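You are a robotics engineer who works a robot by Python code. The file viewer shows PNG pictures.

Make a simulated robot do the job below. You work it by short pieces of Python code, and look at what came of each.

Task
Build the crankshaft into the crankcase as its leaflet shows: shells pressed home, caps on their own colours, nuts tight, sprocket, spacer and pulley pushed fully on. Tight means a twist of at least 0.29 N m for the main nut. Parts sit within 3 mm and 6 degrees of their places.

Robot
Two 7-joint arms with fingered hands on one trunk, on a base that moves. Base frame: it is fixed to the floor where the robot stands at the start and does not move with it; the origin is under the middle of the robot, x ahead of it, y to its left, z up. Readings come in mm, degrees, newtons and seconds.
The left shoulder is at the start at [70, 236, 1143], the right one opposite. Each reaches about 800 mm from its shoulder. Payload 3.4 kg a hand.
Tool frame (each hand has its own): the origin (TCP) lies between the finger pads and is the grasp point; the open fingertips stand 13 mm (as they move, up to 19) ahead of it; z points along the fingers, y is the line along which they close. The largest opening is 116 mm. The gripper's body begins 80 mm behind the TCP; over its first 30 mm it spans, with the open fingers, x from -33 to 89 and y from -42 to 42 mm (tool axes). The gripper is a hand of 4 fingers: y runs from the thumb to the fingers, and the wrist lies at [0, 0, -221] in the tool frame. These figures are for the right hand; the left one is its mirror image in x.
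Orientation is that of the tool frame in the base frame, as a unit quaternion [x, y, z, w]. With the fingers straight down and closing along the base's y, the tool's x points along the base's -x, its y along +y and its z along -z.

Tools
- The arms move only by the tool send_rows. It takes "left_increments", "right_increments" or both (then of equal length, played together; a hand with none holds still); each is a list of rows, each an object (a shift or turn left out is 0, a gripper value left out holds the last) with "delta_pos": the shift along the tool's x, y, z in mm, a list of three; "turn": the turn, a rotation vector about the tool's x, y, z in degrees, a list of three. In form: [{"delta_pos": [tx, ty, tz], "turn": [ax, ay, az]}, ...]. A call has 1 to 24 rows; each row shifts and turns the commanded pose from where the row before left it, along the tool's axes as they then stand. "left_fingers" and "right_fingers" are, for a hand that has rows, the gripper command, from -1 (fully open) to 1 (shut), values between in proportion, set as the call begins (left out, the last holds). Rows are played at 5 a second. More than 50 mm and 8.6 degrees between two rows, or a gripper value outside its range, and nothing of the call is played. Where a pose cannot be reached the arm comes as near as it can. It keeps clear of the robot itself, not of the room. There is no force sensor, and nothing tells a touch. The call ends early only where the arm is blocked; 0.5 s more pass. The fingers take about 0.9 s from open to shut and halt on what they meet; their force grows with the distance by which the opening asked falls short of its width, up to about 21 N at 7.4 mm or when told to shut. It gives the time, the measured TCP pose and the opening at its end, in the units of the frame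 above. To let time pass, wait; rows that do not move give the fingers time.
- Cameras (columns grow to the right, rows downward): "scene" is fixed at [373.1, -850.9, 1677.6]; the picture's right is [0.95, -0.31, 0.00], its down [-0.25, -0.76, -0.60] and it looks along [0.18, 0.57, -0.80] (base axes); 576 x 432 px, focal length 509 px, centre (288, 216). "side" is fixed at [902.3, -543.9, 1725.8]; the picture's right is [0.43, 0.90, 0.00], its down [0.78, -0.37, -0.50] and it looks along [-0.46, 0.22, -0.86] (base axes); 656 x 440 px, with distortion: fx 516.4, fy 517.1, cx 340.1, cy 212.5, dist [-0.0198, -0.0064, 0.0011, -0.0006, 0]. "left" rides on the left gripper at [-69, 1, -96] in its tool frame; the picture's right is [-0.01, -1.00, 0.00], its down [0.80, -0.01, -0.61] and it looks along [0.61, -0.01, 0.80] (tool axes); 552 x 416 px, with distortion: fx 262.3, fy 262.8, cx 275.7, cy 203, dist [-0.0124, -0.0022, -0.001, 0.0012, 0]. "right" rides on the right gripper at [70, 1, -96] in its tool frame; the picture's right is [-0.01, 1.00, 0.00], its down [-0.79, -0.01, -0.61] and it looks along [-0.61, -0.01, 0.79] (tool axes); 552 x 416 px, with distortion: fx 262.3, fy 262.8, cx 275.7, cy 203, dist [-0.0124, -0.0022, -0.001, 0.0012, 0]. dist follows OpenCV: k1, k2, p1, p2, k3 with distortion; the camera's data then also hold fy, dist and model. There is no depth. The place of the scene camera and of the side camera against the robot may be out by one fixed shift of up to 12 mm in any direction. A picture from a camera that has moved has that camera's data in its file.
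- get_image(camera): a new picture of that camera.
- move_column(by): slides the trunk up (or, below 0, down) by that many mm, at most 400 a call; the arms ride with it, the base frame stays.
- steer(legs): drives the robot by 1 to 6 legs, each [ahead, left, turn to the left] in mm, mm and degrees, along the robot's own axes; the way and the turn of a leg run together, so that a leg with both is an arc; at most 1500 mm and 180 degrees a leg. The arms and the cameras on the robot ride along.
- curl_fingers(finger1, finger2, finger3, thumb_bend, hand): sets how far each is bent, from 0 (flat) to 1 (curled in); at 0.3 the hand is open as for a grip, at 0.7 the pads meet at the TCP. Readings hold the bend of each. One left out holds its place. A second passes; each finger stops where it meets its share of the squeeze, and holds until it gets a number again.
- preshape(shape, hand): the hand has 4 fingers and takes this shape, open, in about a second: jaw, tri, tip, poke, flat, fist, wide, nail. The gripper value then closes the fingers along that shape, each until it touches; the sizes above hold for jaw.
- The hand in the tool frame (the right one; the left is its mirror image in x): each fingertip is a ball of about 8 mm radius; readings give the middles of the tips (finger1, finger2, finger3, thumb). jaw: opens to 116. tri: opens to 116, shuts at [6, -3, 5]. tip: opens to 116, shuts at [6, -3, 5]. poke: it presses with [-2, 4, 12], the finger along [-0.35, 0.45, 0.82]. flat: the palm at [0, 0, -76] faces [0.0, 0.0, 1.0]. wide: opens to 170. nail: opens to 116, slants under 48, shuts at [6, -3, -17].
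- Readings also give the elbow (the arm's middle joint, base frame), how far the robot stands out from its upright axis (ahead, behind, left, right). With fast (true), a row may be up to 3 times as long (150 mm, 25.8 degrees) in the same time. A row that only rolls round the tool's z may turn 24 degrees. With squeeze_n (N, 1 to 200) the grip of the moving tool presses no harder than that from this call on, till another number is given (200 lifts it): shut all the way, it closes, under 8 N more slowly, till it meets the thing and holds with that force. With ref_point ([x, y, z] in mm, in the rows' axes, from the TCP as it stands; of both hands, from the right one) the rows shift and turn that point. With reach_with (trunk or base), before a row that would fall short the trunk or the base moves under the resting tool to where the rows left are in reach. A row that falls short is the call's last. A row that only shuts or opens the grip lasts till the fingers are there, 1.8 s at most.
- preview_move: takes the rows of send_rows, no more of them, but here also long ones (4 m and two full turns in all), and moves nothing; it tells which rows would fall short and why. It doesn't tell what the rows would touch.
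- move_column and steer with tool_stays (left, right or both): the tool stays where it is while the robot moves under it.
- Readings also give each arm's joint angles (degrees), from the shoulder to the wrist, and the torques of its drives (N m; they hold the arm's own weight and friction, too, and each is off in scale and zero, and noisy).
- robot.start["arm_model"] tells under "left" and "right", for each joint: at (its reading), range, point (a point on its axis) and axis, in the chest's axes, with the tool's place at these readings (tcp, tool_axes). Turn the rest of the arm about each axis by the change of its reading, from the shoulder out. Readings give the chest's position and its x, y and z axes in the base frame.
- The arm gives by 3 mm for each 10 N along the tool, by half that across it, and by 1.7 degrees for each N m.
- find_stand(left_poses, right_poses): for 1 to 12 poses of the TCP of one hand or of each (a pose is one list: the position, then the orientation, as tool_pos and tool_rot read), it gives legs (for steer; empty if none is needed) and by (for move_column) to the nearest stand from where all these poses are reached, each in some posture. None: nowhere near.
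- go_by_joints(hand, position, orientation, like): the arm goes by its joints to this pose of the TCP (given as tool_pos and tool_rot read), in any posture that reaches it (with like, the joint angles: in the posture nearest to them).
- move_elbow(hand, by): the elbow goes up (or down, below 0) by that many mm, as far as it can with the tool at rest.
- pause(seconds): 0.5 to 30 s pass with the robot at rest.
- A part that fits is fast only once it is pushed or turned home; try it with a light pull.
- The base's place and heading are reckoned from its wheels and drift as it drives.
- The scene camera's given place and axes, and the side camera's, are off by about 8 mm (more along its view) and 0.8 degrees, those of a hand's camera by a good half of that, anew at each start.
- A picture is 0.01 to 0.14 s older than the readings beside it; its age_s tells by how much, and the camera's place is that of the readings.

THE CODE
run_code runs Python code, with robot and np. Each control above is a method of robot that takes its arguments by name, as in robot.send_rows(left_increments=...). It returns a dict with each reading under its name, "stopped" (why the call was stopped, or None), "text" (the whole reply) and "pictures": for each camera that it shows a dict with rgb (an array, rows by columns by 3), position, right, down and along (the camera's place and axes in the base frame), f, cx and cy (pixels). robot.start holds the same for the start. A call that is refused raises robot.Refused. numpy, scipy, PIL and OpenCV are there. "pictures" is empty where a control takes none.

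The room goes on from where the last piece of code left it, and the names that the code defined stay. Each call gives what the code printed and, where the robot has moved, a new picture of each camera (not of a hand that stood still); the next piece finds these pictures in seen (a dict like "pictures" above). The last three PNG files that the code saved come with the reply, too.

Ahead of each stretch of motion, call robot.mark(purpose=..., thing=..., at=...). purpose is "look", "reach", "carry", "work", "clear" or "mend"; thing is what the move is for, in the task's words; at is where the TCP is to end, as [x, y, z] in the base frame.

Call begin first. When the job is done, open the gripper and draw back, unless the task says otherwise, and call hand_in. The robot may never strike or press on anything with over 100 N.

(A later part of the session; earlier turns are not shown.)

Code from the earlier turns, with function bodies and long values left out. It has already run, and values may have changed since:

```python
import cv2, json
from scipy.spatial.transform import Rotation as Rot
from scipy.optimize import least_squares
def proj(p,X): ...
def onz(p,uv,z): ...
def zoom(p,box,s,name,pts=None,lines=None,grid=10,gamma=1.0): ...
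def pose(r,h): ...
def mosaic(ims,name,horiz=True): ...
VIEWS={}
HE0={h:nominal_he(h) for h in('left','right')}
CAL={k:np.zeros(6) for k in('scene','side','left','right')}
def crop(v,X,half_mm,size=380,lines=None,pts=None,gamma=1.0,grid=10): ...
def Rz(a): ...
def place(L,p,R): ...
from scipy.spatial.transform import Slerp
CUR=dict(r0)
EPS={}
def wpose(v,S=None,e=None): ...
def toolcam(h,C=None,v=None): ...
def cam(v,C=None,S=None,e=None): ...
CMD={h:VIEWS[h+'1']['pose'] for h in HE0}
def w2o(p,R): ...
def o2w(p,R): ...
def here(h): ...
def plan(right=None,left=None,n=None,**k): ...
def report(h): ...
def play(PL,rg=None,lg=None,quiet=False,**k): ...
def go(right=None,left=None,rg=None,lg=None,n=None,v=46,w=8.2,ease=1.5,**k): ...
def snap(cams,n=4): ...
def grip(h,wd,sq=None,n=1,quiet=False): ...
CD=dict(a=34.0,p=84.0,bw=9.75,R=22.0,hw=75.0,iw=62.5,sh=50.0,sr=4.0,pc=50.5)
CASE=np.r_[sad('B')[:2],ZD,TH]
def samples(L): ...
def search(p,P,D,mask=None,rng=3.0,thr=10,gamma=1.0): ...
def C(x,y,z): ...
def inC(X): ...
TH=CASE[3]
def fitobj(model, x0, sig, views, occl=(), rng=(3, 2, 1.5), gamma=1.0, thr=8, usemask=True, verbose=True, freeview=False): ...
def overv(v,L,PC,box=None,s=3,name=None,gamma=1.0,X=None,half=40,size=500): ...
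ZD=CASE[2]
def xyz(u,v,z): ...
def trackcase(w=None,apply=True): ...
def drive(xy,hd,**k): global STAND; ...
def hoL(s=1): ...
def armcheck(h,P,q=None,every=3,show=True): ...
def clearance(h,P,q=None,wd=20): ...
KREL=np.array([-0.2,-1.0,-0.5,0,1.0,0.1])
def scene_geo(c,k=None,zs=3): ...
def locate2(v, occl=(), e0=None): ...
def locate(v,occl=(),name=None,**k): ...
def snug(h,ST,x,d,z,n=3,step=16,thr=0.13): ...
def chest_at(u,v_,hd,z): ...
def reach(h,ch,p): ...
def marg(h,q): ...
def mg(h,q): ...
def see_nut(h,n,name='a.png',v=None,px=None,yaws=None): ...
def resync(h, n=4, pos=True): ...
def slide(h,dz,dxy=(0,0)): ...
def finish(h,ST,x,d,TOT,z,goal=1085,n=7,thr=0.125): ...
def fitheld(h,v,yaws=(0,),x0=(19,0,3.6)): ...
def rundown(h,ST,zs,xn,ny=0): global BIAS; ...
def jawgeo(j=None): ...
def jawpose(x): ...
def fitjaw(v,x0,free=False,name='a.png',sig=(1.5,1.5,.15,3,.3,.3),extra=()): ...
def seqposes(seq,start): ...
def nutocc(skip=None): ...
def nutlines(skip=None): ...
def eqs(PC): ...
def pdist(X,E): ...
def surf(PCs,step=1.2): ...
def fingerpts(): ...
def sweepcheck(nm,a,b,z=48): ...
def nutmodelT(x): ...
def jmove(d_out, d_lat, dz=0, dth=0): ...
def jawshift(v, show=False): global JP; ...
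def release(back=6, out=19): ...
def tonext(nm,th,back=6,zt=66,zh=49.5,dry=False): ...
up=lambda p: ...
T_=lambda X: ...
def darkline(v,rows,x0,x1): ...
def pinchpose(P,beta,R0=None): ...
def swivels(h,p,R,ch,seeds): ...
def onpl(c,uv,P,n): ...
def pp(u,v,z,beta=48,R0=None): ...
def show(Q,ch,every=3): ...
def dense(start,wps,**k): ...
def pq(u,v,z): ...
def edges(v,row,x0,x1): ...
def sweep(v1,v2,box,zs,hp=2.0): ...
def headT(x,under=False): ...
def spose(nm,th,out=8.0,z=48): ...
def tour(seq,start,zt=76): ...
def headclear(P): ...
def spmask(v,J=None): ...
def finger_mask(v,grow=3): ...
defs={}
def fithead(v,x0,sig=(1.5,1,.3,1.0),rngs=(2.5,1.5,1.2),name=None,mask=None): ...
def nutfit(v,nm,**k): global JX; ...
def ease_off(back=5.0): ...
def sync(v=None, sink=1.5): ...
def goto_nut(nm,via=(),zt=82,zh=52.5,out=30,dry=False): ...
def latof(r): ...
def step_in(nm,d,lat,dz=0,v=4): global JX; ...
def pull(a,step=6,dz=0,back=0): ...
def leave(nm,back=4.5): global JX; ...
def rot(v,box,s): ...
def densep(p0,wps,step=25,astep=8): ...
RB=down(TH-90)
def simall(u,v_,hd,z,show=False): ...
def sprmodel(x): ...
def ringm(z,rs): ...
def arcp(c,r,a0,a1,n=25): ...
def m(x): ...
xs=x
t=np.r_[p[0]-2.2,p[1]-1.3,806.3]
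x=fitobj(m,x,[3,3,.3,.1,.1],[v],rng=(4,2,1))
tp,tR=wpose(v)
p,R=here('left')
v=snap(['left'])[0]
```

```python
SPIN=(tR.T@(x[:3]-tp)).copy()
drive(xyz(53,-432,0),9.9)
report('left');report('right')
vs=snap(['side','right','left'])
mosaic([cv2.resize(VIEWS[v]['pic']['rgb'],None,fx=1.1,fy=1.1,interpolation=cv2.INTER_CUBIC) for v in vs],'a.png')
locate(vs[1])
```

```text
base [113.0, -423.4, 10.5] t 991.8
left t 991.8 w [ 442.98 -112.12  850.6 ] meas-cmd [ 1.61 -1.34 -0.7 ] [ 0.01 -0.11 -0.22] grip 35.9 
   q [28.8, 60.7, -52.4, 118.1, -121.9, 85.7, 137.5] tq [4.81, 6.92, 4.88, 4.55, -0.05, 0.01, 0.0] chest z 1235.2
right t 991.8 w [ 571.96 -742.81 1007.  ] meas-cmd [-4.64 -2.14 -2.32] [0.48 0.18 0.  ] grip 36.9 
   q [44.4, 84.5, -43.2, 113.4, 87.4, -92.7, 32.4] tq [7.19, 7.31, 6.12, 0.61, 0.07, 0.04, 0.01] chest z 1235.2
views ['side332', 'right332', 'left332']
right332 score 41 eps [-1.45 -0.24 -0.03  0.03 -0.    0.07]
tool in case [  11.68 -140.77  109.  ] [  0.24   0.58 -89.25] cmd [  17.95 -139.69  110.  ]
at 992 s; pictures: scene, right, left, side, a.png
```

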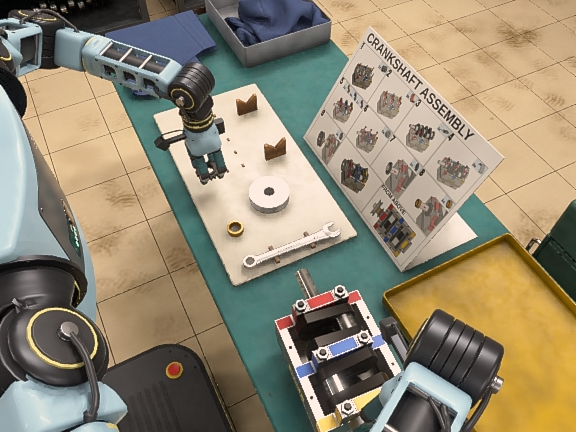

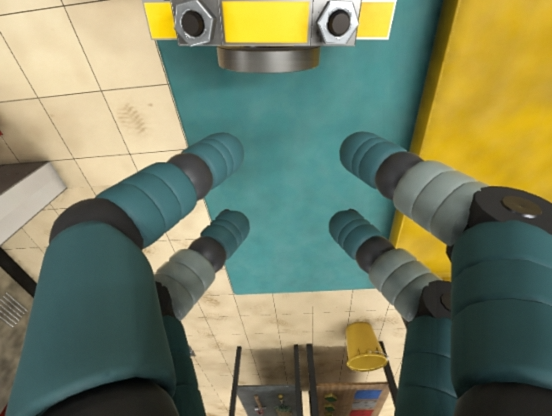

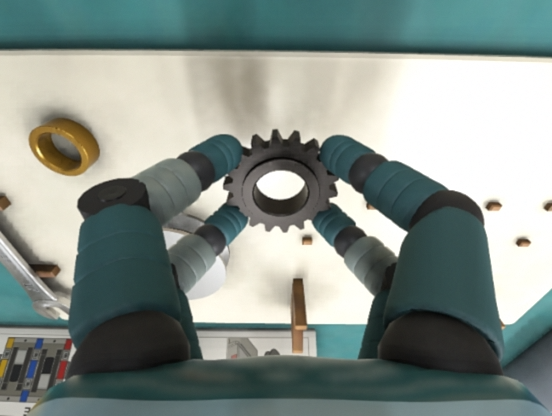

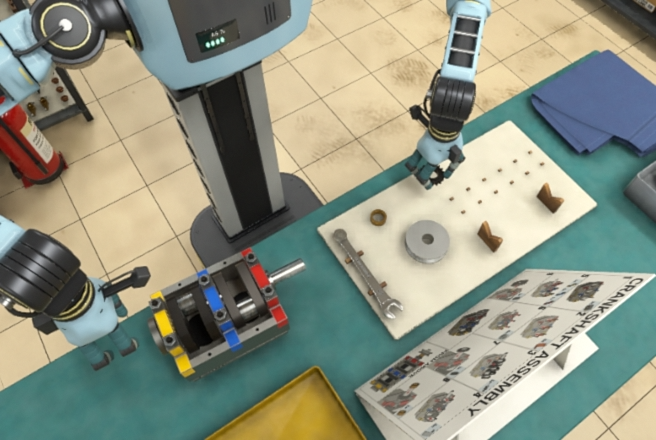

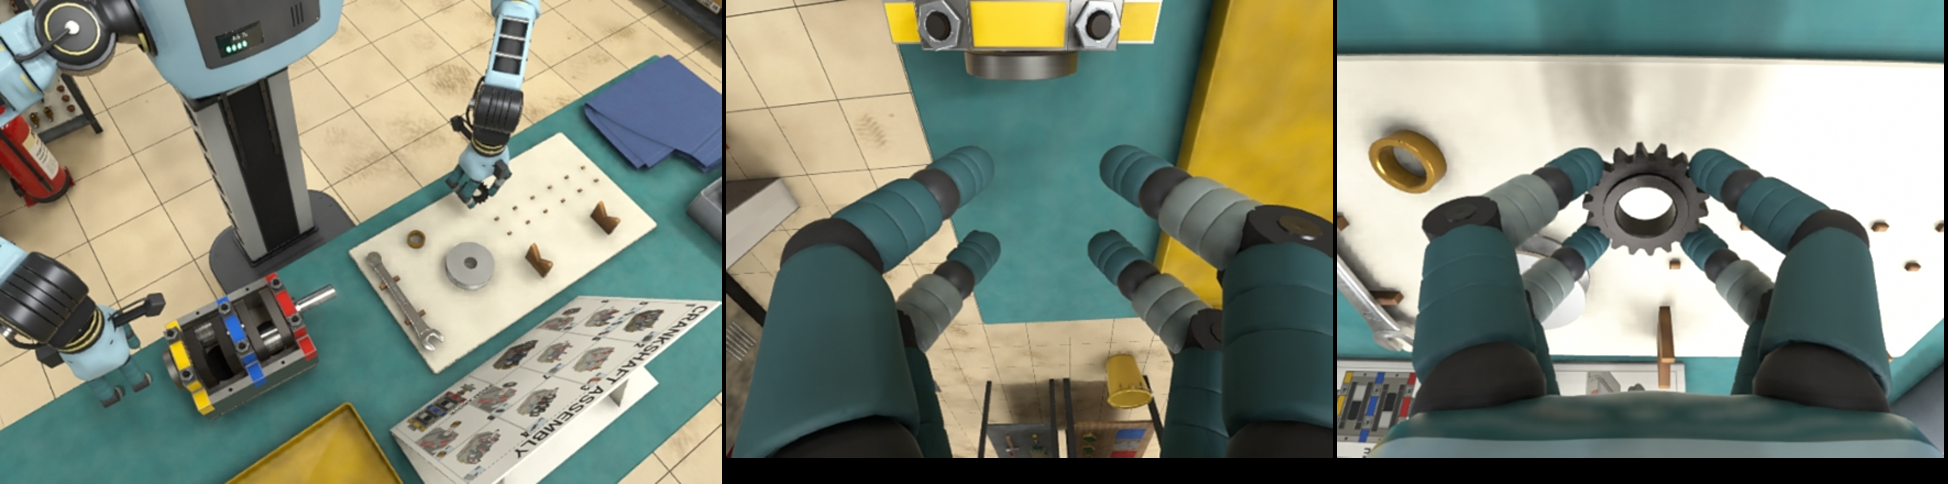

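```python
for h,dp,dr in (('right',[0.36,-1.36,-2.62],[0.47,0.34,0.28]),('left',[1.81,-0.62,-1.3],[0.01,-0.11,0.04])):
    p,R=pose(CUR,h); CMD[h]=(p-np.array(dp)-[0,0,0.4],Rot.from_rotvec(dr,degrees=True).as_matrix().T@R)
trackcase('side332',apply=False)
L,PC=scene_geo(cam('right332')['position'])
a=overv('right332',L,PC,box=(130,0,420,110),s=5)
b=overv('side332',*scene_geo(cam('side332')['position']),box=(135,235,320,385),s=5)
mosaic([a,b],'a.png',horiz=False)
```

```text
case moved [ 0.02  0.56 -0.   -0.03]
at 992 s; pictures: a.png
```

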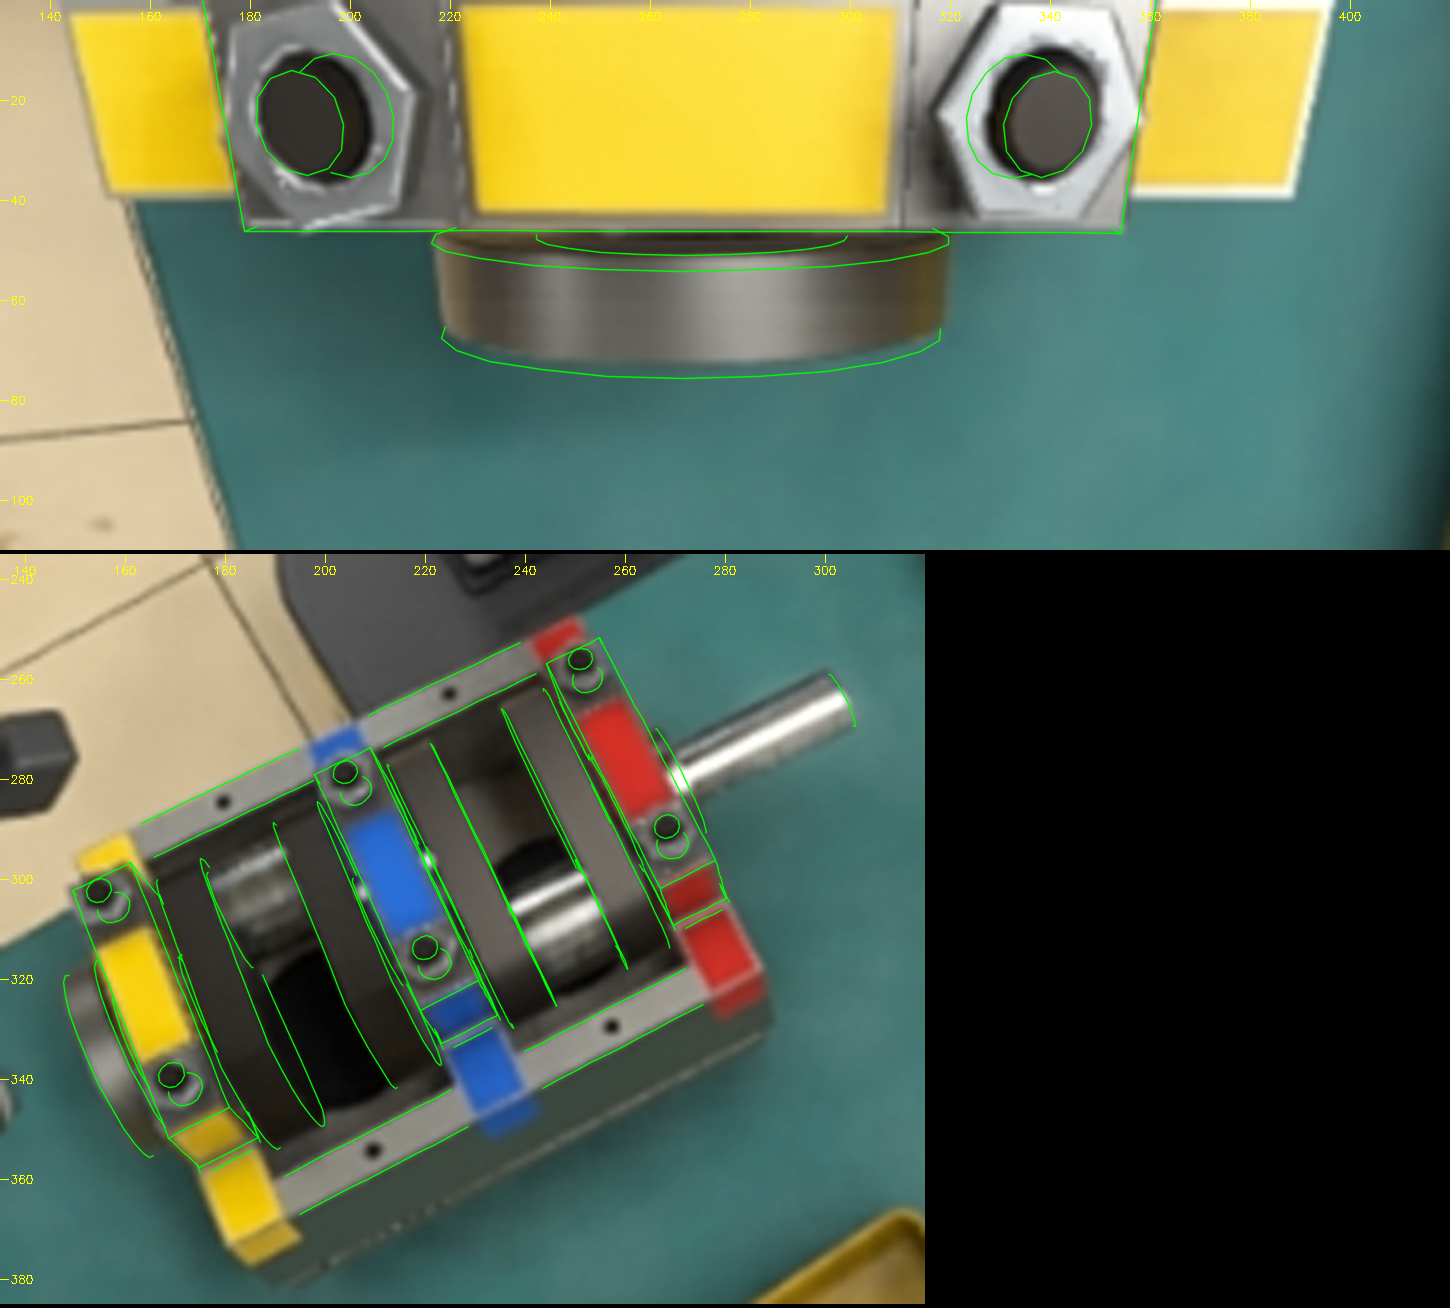

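```python
pl,Rl=here('left')
wl=[(pl+[15,-50,50],Rl@Rot.from_euler('x',0,degrees=True).as_matrix()),(C(0,230,8),hoL(1)),(C(0,200,0),hoL(1),20)]
wl=[((pl*0.55+C(0,230,0)*0.45)+[0,0,35],Slerp([0,1],Rot.from_matrix([Rl,hoL(1)]))(0.45).as_matrix()),(C(0,225,2),hoL(1)),(C(0,198,0),hoL(1),20)]
wr=[(C(1,-146,60),RB),(C(1,-143,4),RB,20)]
PL=plan(right=wr,left=wl)
for h in PL: armcheck(h,PL[h],every=3); clearance(h,PL[h])
```

```text
0 [ 44  85 -43 114  87 -92  33] elbow [ 192 -934 1218] wrist [ 470 -809 1228] tcp [ 471 -809 1007]
3 [ 41  86 -46 114  85 -86  33] elbow [ 185 -935 1220] wrist [ 463 -812 1197] tcp [ 463 -812  975]
6 [ 37  86 -49 114  83 -81  33] elbow [ 185 -935 1216] wrist [ 459 -813 1164] tcp [ 459 -813  943]
9 [ 36  85 -51 113  80 -78  33] elbow [ 188 -934 1208] wrist [ 459 -812 1141] tcp [ 459 -812  919]
12 [ 35  84 -52 112  79 -76  34] elbow [ 190 -933 1202] wrist [ 459 -811 1126] tcp [ 459 -811  905]
13 [ 35  83 -52 112  78 -76  34] elbow [ 190 -932 1202] wrist [ 459 -811 1125] tcp [ 459 -811  903]
right 14 case clearance 27 lowest 970 end q [ 35  83 -52 112  78 -76  34] margin J6 23
0 [  29   60  -51  118 -119   85  137] elbow [ 199   37 1108] wrist [ 425 -165 1077] tcp [ 425 -176  855]
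3 [  27   58  -44  114 -100   74  128] elbow [ 199   32 1100] wrist [ 444 -149 1087] tcp [ 441 -247  888]
6 [ 22  49 -40 105 -83  66 113] elbow [ 202    5 1064] wrist [ 465 -150 1047] tcp [ 457 -321  907]
9 [ 18  32 -37  87 -68  66  92] elbow [ 210  -62 1012] wrist [ 485 -183  961] tcp [ 473 -396  903]
12 [ 20  16 -37  69 -61  70  77] elbow [ 227 -132  990] wrist [ 496 -243  900] tcp [ 481 -464  900]
13 [ 20  15 -37  69 -61  69  77] elbow [ 227 -136  989] wrist [ 496 -250  899] tcp [ 481 -471  899]
left 14 case clearance 102 lowest 837 end q [ 20  15 -37  69 -61  69  77] margin J4 26
at 992 s; pictures: none, as the robot has not moved
```

```python
robot.mark(purpose='carry',thing='sprocket',at=w2o(C(0,198,0),hoL(1))[0].tolist())
r0=dict(CUR)
play(PL,rg=14)
vs=snap(['side','right','left'])
mosaic([cv2.resize(VIEWS[v]['pic']['rgb'],None,fx=1.6,fy=1.6,interpolation=cv2.INTER_CUBIC) for v in vs[1:]],'a.png')
locate(vs[1]); print(CUR['left_fingertips'],CUR['right_fingertips'])
```

```text
right t 996.2 w [ 560.03 -745.56  902.9 ] meas-cmd [ 0.11 -0.46 -0.42] [0.55 0.43 0.28] grip 14.5 
   q [33.8, 83.6, -50.8, 112.2, 79.0, -76.5, 33.5] tq [7.08, 7.53, 5.67, 1.16, 0.11, 0.01, 0.02] chest z 1234.0
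left t 996.2 w [ 538.06 -405.25  896.3 ] meas-cmd [ 0.61 -0.41 -3.02] [ 0.32  0.01 -0.13] grip 36.0 
   q [20.1, 15.7, -38.3, 68.7, -60.1, 68.6, 76.0] tq [6.27, -1.9, 2.61, 8.01, 1.28, 0.16, 0.02] chest z 1234.0
views ['side333', 'right333', 'left333']
right333 score 18 eps [ 2.03  0.42 -0.03  0.03  0.02 -0.07]
tool in case [   3.14 -141.45    3.74] [  0.14   0.83 -89.75] cmd [   1. -143.    4.]
[[-19.4, 24.5, 3.9], [18.8, 22.7, 3.6], [19.0, -24.7, 3.6], [-18.9, -25.2, 4.1]] [[19.5, 14.4, 4.5], [-19.3, 14.9, 4.1], [-18.8, -14.9, 5.1], [18.5, -15.3, 4.6]]
at 996 s; pictures: scene, right, left, side, a.png
```

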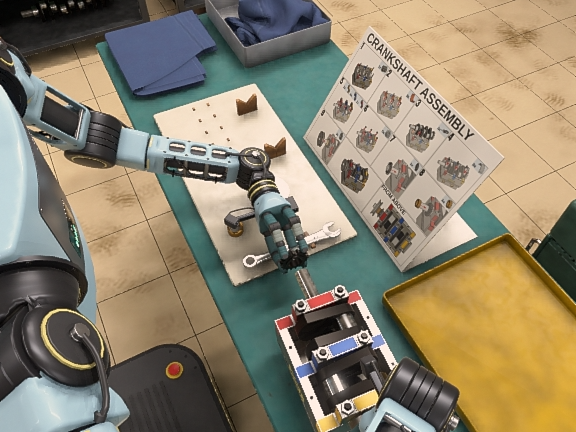

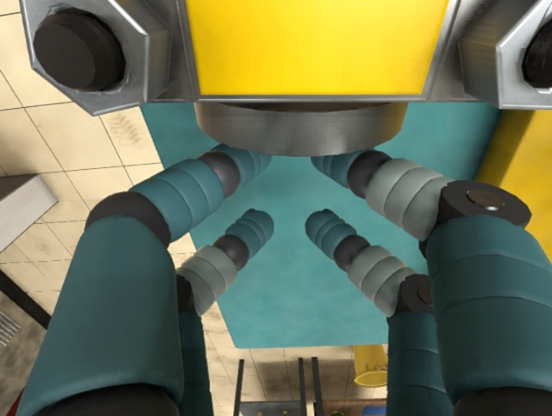

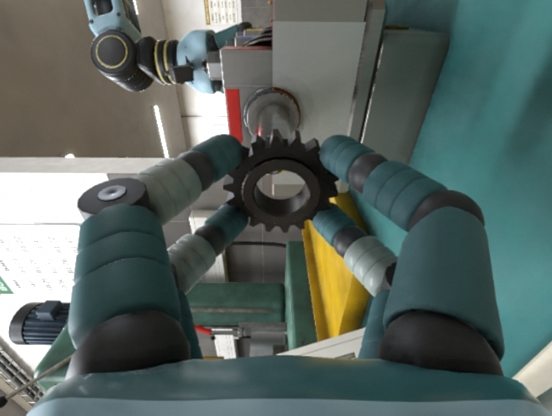

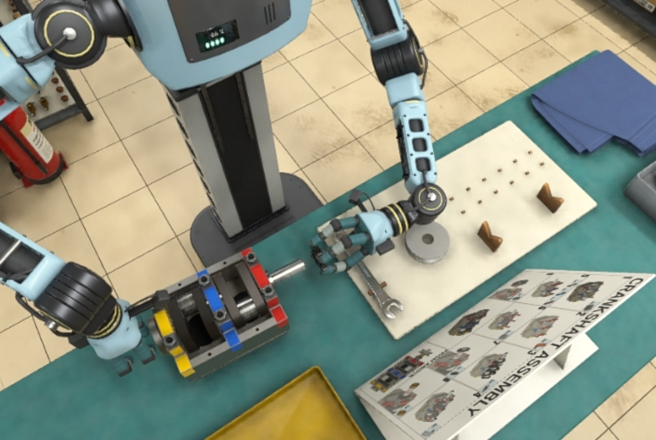

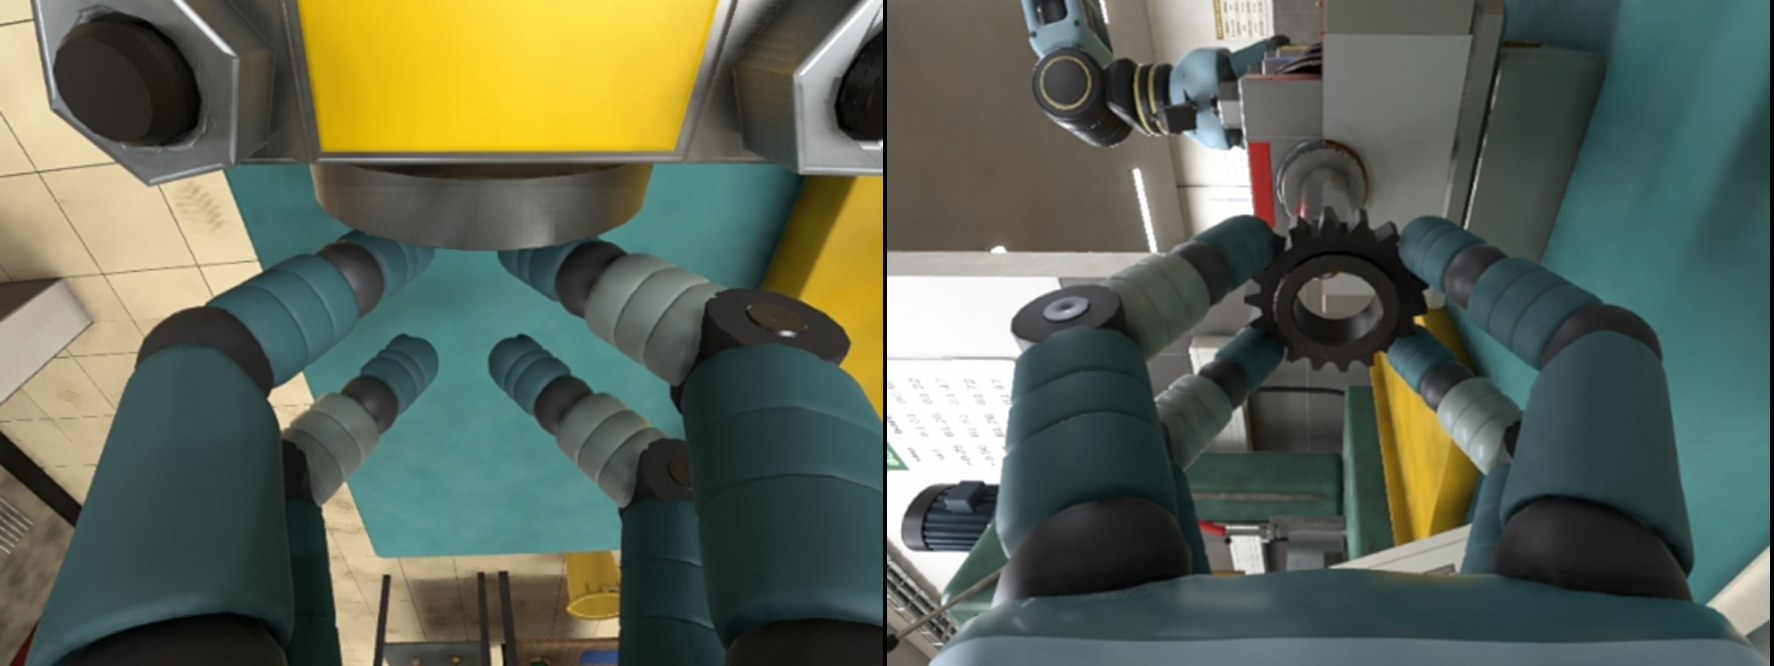

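```python
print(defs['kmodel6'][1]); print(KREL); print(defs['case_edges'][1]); 
v='left333'; L,PC=scene_geo(cam(v)['position'])
a=overv(v,L,PC,box=(200,0,420,240),s=4.5,gamma=0.7); b=zoom(cam(v),(200,0,420,240),4.5,None,grid=20,gamma=0.7)
mosaic([a,b],'a.png')
vs2=snap(['scene']); 
mosaic([crop('side333',C(0,180,0),60,800),crop(vs2[0],C(0,170,0),60,800)],'b.png')
```

```text
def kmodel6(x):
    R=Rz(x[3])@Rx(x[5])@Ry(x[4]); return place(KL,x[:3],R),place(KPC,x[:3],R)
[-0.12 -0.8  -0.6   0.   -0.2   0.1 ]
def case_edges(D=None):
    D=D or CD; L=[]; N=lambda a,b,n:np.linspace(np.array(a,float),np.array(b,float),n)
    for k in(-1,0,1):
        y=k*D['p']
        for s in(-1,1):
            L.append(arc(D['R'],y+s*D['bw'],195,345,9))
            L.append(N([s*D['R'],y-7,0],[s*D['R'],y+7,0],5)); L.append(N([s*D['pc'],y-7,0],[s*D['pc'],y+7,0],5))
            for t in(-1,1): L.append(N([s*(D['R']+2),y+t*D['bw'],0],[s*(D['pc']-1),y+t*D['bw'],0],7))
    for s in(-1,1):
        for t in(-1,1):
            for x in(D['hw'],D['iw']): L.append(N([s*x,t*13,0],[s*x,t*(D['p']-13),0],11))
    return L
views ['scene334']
at 996 s; pictures: a.png, b.png
```

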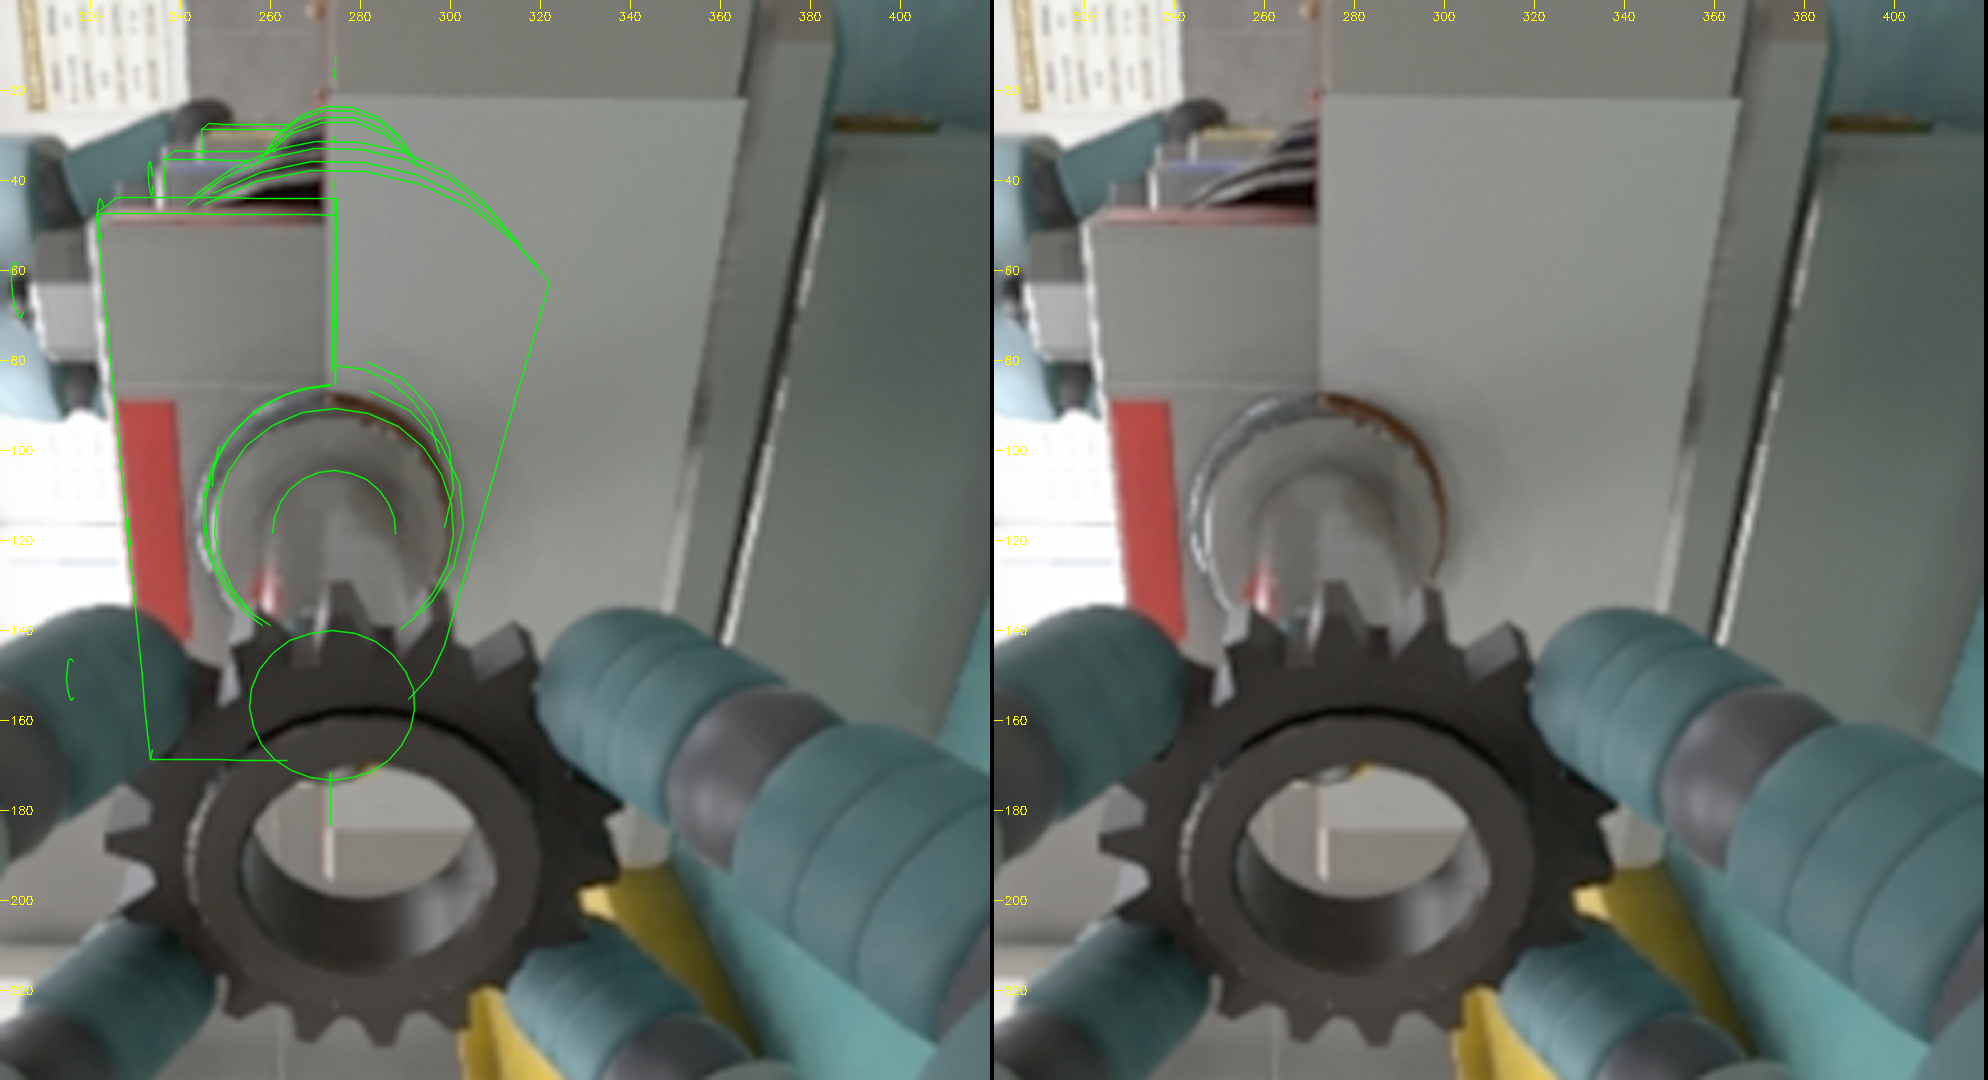

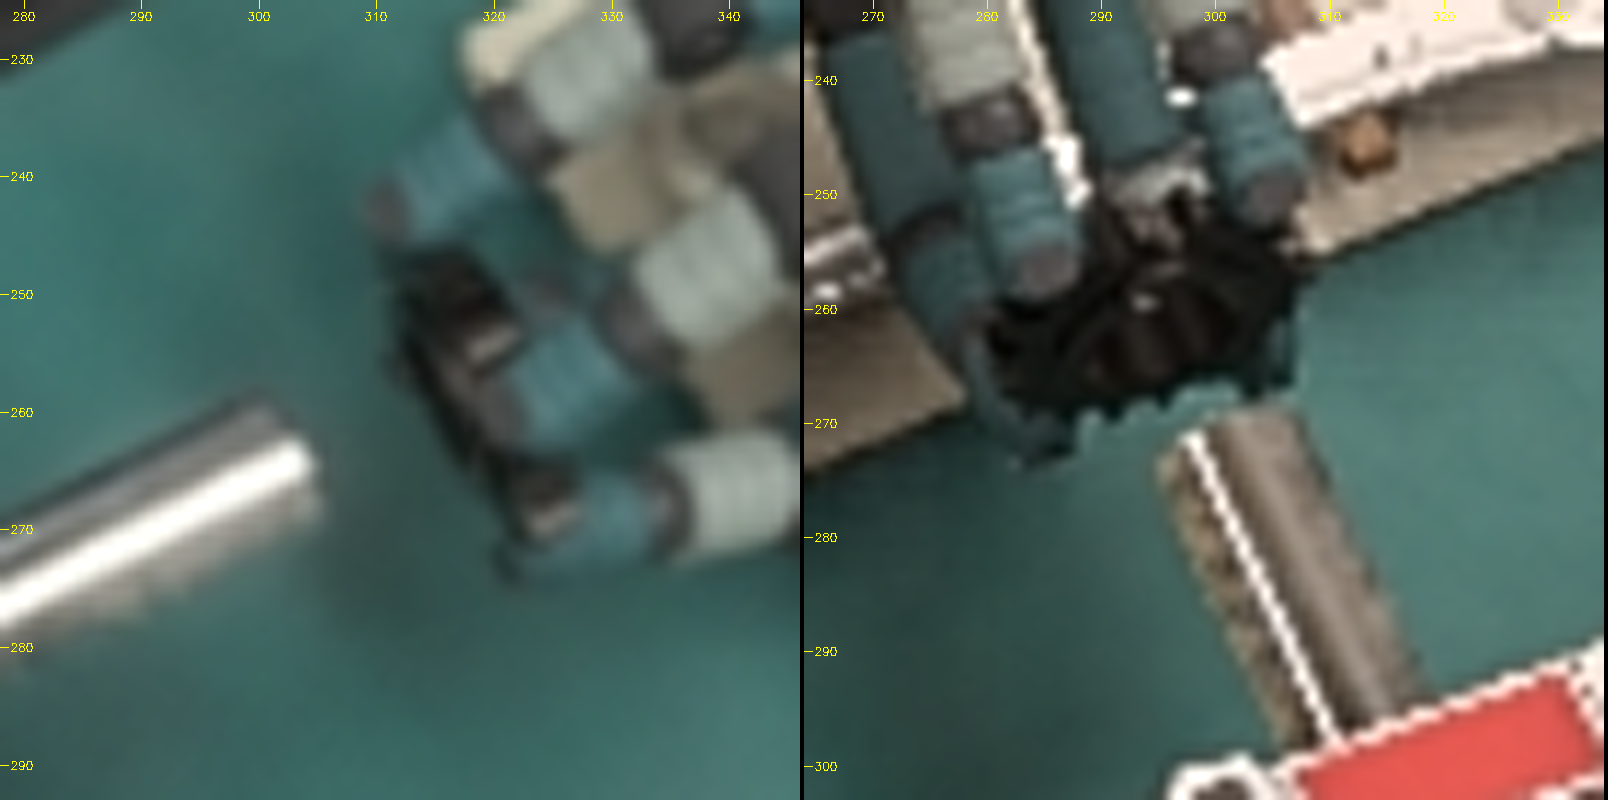

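```python
print(CD)
N=lambda a,b,n:np.linspace(np.array(a,float),np.array(b,float),n)
def arcy(r,y,a0,a1,n=20,c=(0,0)):
    t=np.radians(np.linspace(a0,a1,n)); return np.c_[c[0]+r*np.cos(t),np.full(n,y),c[1]+r*np.sin(t)]
def endlines():
    hw=CD['hw']; ye=94.4
    return [N([-hw+3,ye,0],[-27,ye,0],16),N([-hw,ye,-4],[-hw,ye,-65],16),N([hw,ye,-3],[hw,ye,-22],7),N([-46,ye,2],[-46,ye,31],9),N([-44,ye,35.3],[-22,ye,35.3],7),arcy(CD['R'],ye,110,300,24)]
v='left333'; c=cam(v,e=np.zeros(6))
EL=place(endlines(),CASE[:3],Rz(TH))
zoom(c,(200,0,420,240),5,'a.png',grid=20,gamma=0.7,lines=[proj(c,l) for l in EL]);
```

```text
{'a': 34.0, 'p': np.float64(84.20750300593875), 'bw': np.float64(10.220523238099767), 'R': np.float64(22.463774644767085), 'hw': np.float64(75.76847595496776), 'iw': np.float64(61.86694584257457), 'sh': 50.0, 'sr': 4.3, 'pc': np.float64(49.169190836554534)}
at 996 s; pictures: a.png
```

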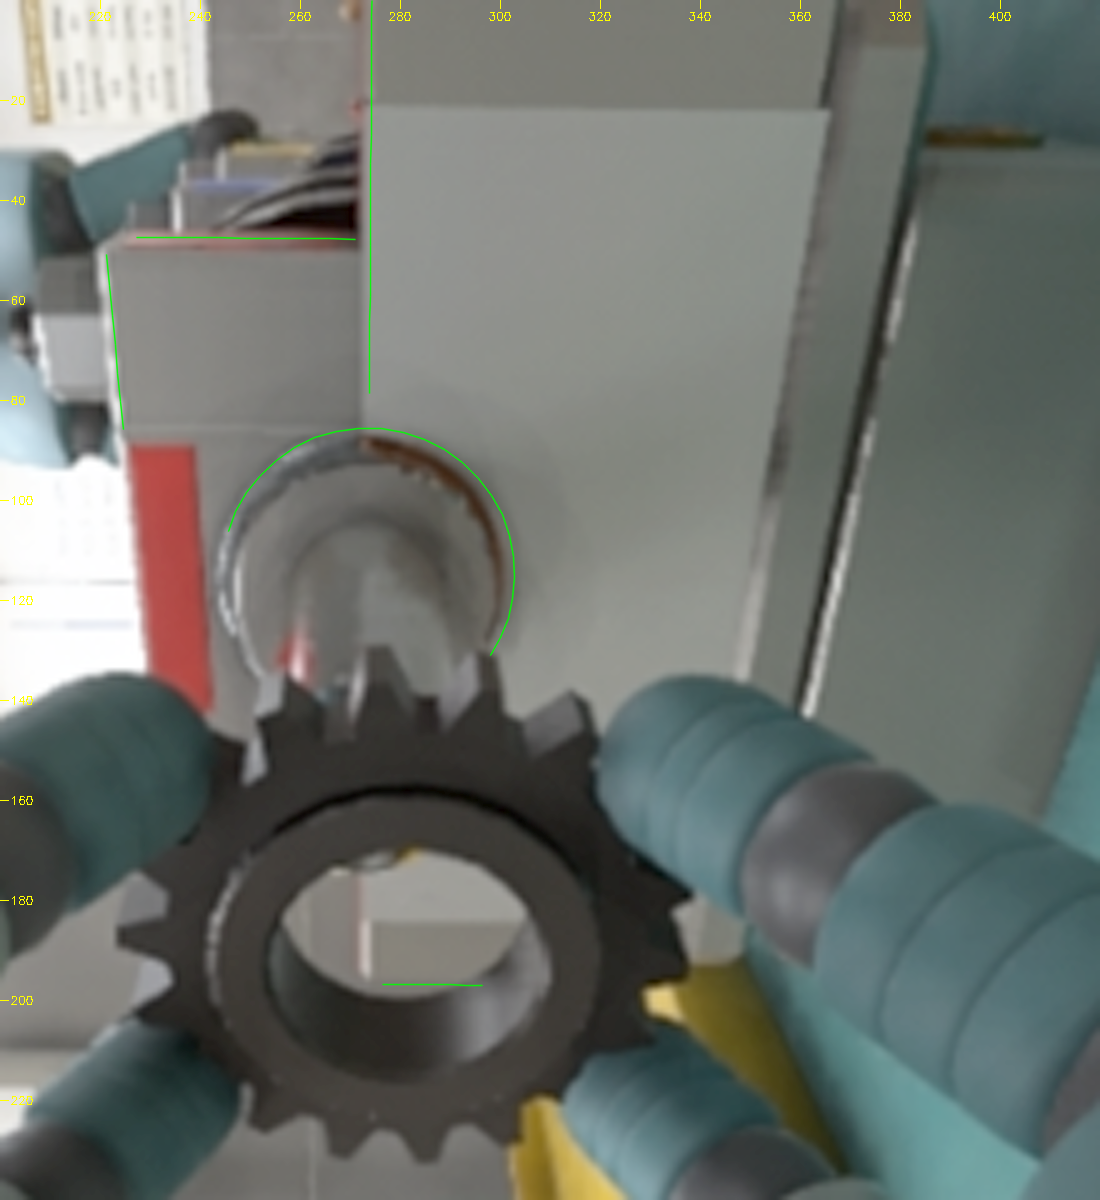

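```python
def endlines(iw=None):
    iw=CD['iw'] if iw is None else iw; ye=94.4
    return [N([-72,ye,0],[-27,ye,0],16),N([-iw,ye,-4],[-iw,ye,-62],16),N([iw,ye,-3],[iw,ye,-22],9),N([-45,74.2,3],[-45,74.2,30],6),N([-45,-10,27],[-45,-10,33],3),N([-45,-94,24],[-45,-94,33],3),arcy(CD['R'],ye,110,300,24)]
def locL(v,lines,e0=np.zeros(6),sg=np.array([3,3,2,.15,.15,.2]),rngs=(4,2.5,1.5),ex=None):
    P,D=samples(place(lines,CASE[:3],Rz(TH))); e=np.array(e0,float)
    for rg in rngs:
        i,u,n=search(cam(v,e=e),P,D,ex,rg,5,0.7)
        def res(z):
            r=((proj(cam(v,e=z),P[i])-u)*n).sum(1)/0.5; return np.r_[np.sign(r)*np.sqrt(np.log1p(r**2)),(z-e0)/sg]
        s=least_squares(res,e,x_scale=sg); e=s.x
    cov=np.linalg.inv(s.jac.T@s.jac)
    EPS[v]=e; print(v,len(i),'eps',e,'in case axes',Rz(TH).T@e[:3],'sd',np.sqrt(np.diag(cov))[:3],'med',np.median(np.abs(s.fun[:len(i)]))*.5); tic2(v)
def tic2(v):
    tp,tR=wpose(v); print('  tool in case',inC(tp),'rot',Rot.from_matrix(hoL(1).T@tR).as_rotvec(degrees=True),'cmd',inC(o2w(*VIEWS[v]['cmd'])[0]))
locL(v,endlines(),e0=np.r_[0,0,-1.,0,0,0])
c=cam(v); EL=place(endlines()+[arcy(11.5,162.4,0,360,37),arcy(11.5,99.7,90,270)],CASE[:3],Rz(TH))
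zoom(c,(200,0,420,240),5,'a.png',grid=20,gamma=0.7,lines=[proj(c,l) for l in EL]);
```

```text
left333 68 eps [-1.78  1.83 -1.1  -0.    0.03  0.18] in case axes [-1.66  1.94 -1.1 ] sd [0.21 0.34 0.28] med 0.16596263282498097
  tool in case [ -0.49 199.22  -4.52] rot [ 0.33  0.05 -0.03] cmd [  0. 198.  -0.]
at 996 s; pictures: a.png
```

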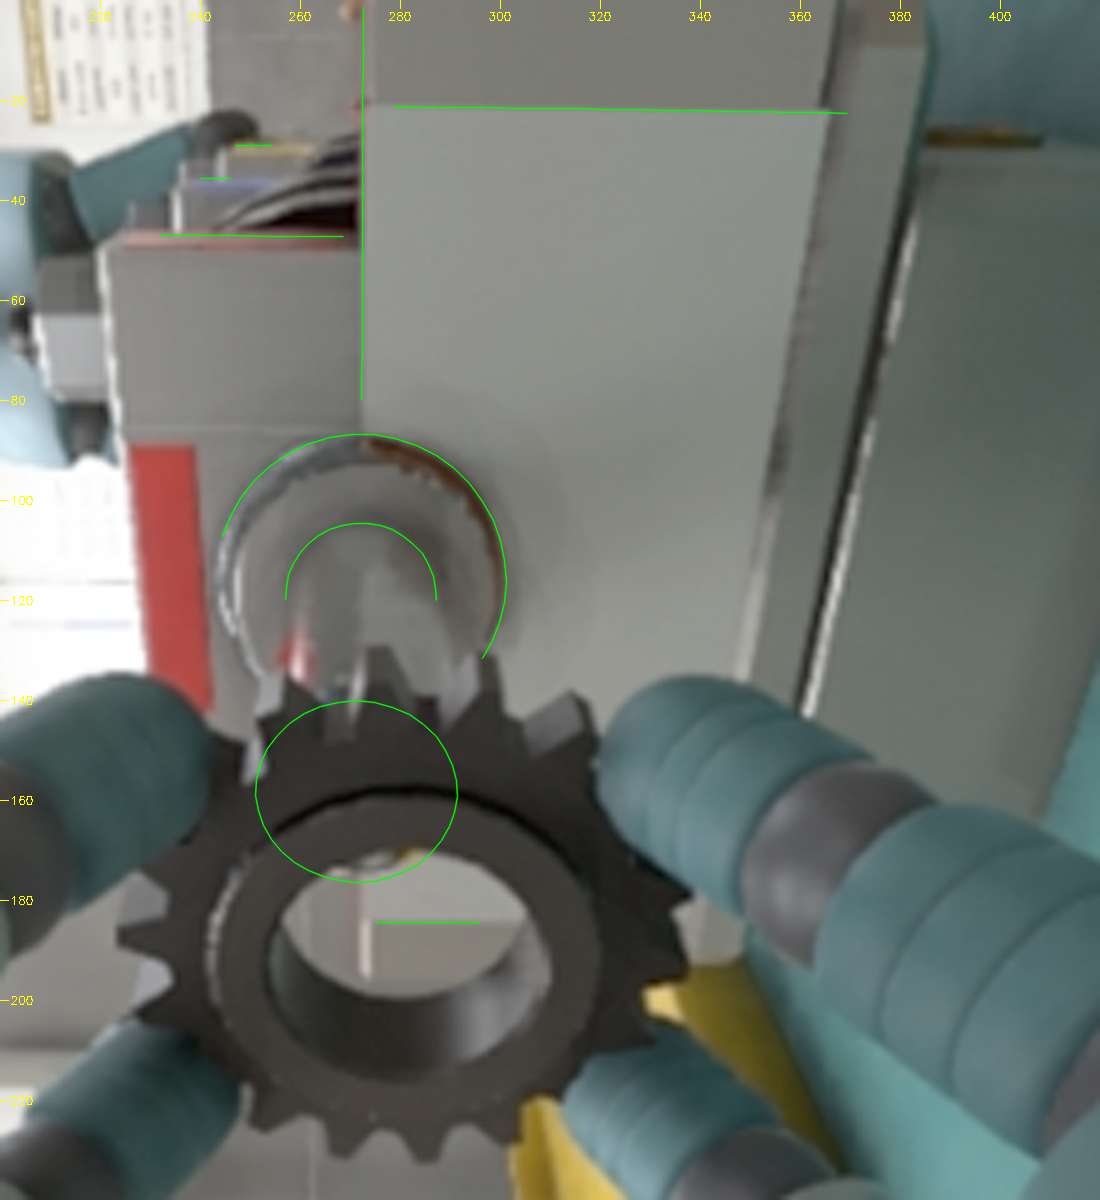

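```python
def ballsil(c,X,r,n=37):
    d=X-c; D=np.linalg.norm(d); d/=D; a=np.cross(d,[0,1,0.]); a/=np.linalg.norm(a); b=np.cross(d,a); t=np.linspace(0,2*np.pi,n)
    rr=r*np.sqrt(1-(r/D)**2); return X-d*r*r/D+rr*(np.cos(t)[:,None]*a+np.sin(t)[:,None]*b)
ims=[]
for v,tips in (('left329',[[-18.8,36.7,4.8],[18.8,37.3,5.1],[18.9,-36.5,4.8],[-19.1,-38.1,5.0]]),('left331',[[-19.4,24.5,3.9],[18.8,23.2,4.1],[19.0,-24.7,3.6],[-19.5,-24.6,3.4]])):
    tc=toolcam('left',v=v); Ls=[proj(tc,ballsil(tc['position'],np.array(t,float),8)) for t in tips]
    ims.append(zoom(tc,(160,110,400,260),6,None,grid=20,gamma=0.8,lines=Ls))
mosaic(ims,'a.png',horiz=False); print(tc['position'],HE0['left'][0],CAL['left'])
```

```text
[-70.44   2.54 -97.4 ] [-70.25   1.37 -96.15] [-1.17  0.6  -1.11 -0.11  0.08  0.14]
at 996 s; pictures: a.png
```

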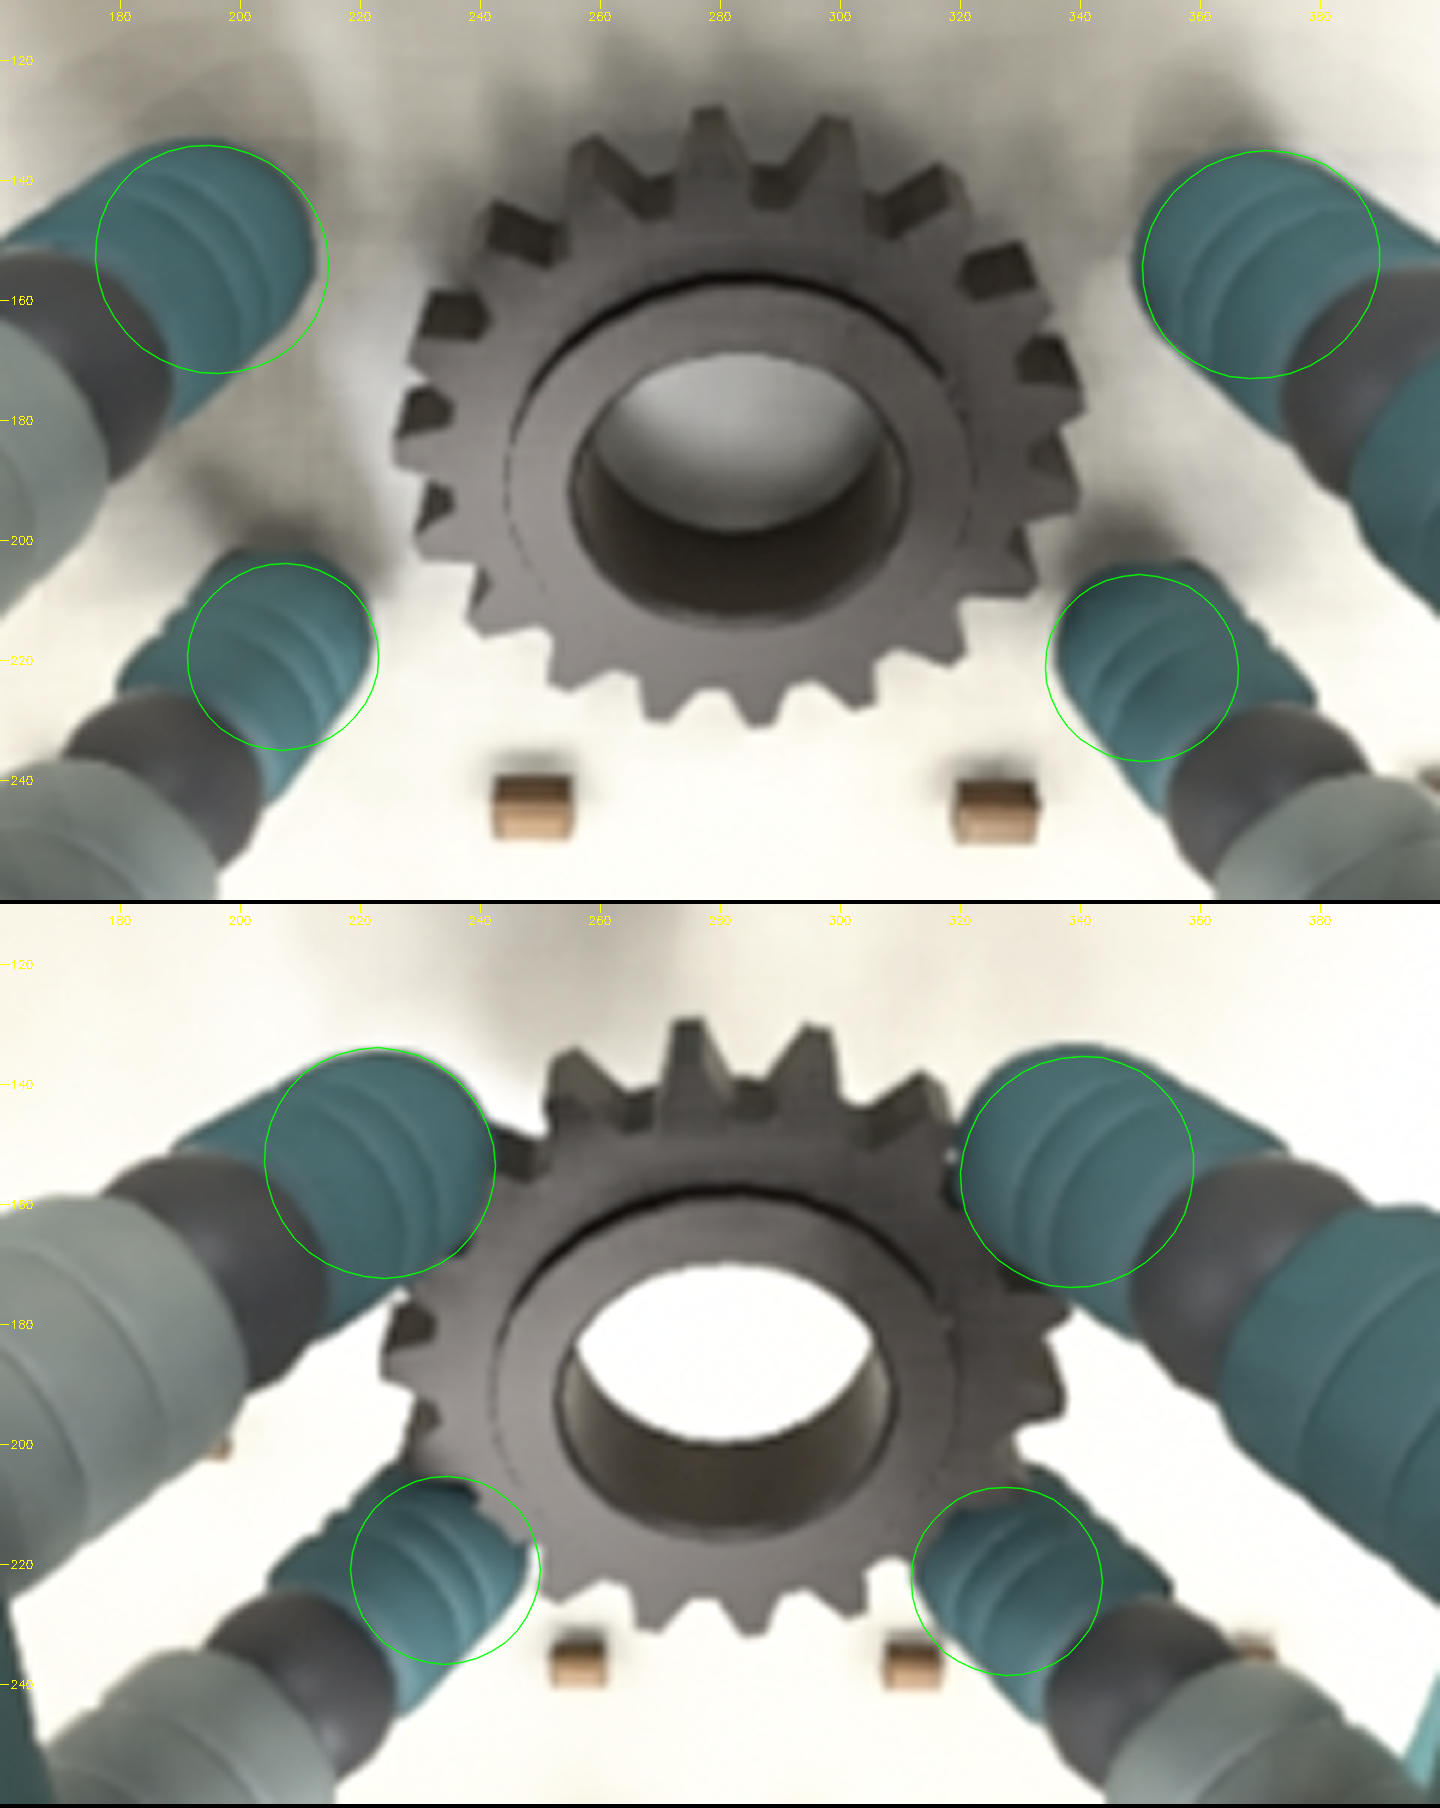

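```python
v='right333'; c=cam(v,e=np.zeros(6))
for uv in ((300,156.5),):
    X=onz(c,uv,ZD+32.4); tp,tR=wpose(v,e=np.zeros(6)); print(inC(X),tR.T@(X-tp))
def flm(x): return place([arcy(33,x[1],20,160,30,c=(x[0],-0.6))],CASE[:3],Rz(TH)),[]
EPS[v]=np.zeros(6)
x_=fitobj(flm,[-2,-107],[5,5],[v],rng=(10,4,2),usemask=False); print(x_, inC(tp))
tc=toolcam('right',v=v); Ls=[proj(tc,ballsil(tc['position'],np.array(t,float),8)) for t in CUR['right_fingertips']]
zoom(cam(v),(150,70,450,270),4,'a.png',grid=20,gamma=0.8,lines=Ls+[proj(cam(v),l) for l in flm(x_)[0]]);
```

```text
[   1.49 -107.5    32.4 ] [ 34.55   0.4  -28.27]
fit [   2.62 -107.42] ['right333 27 0.32']
[   2.62 -107.42] [   1.09 -141.74    3.77]
at 996 s; pictures: a.png
```

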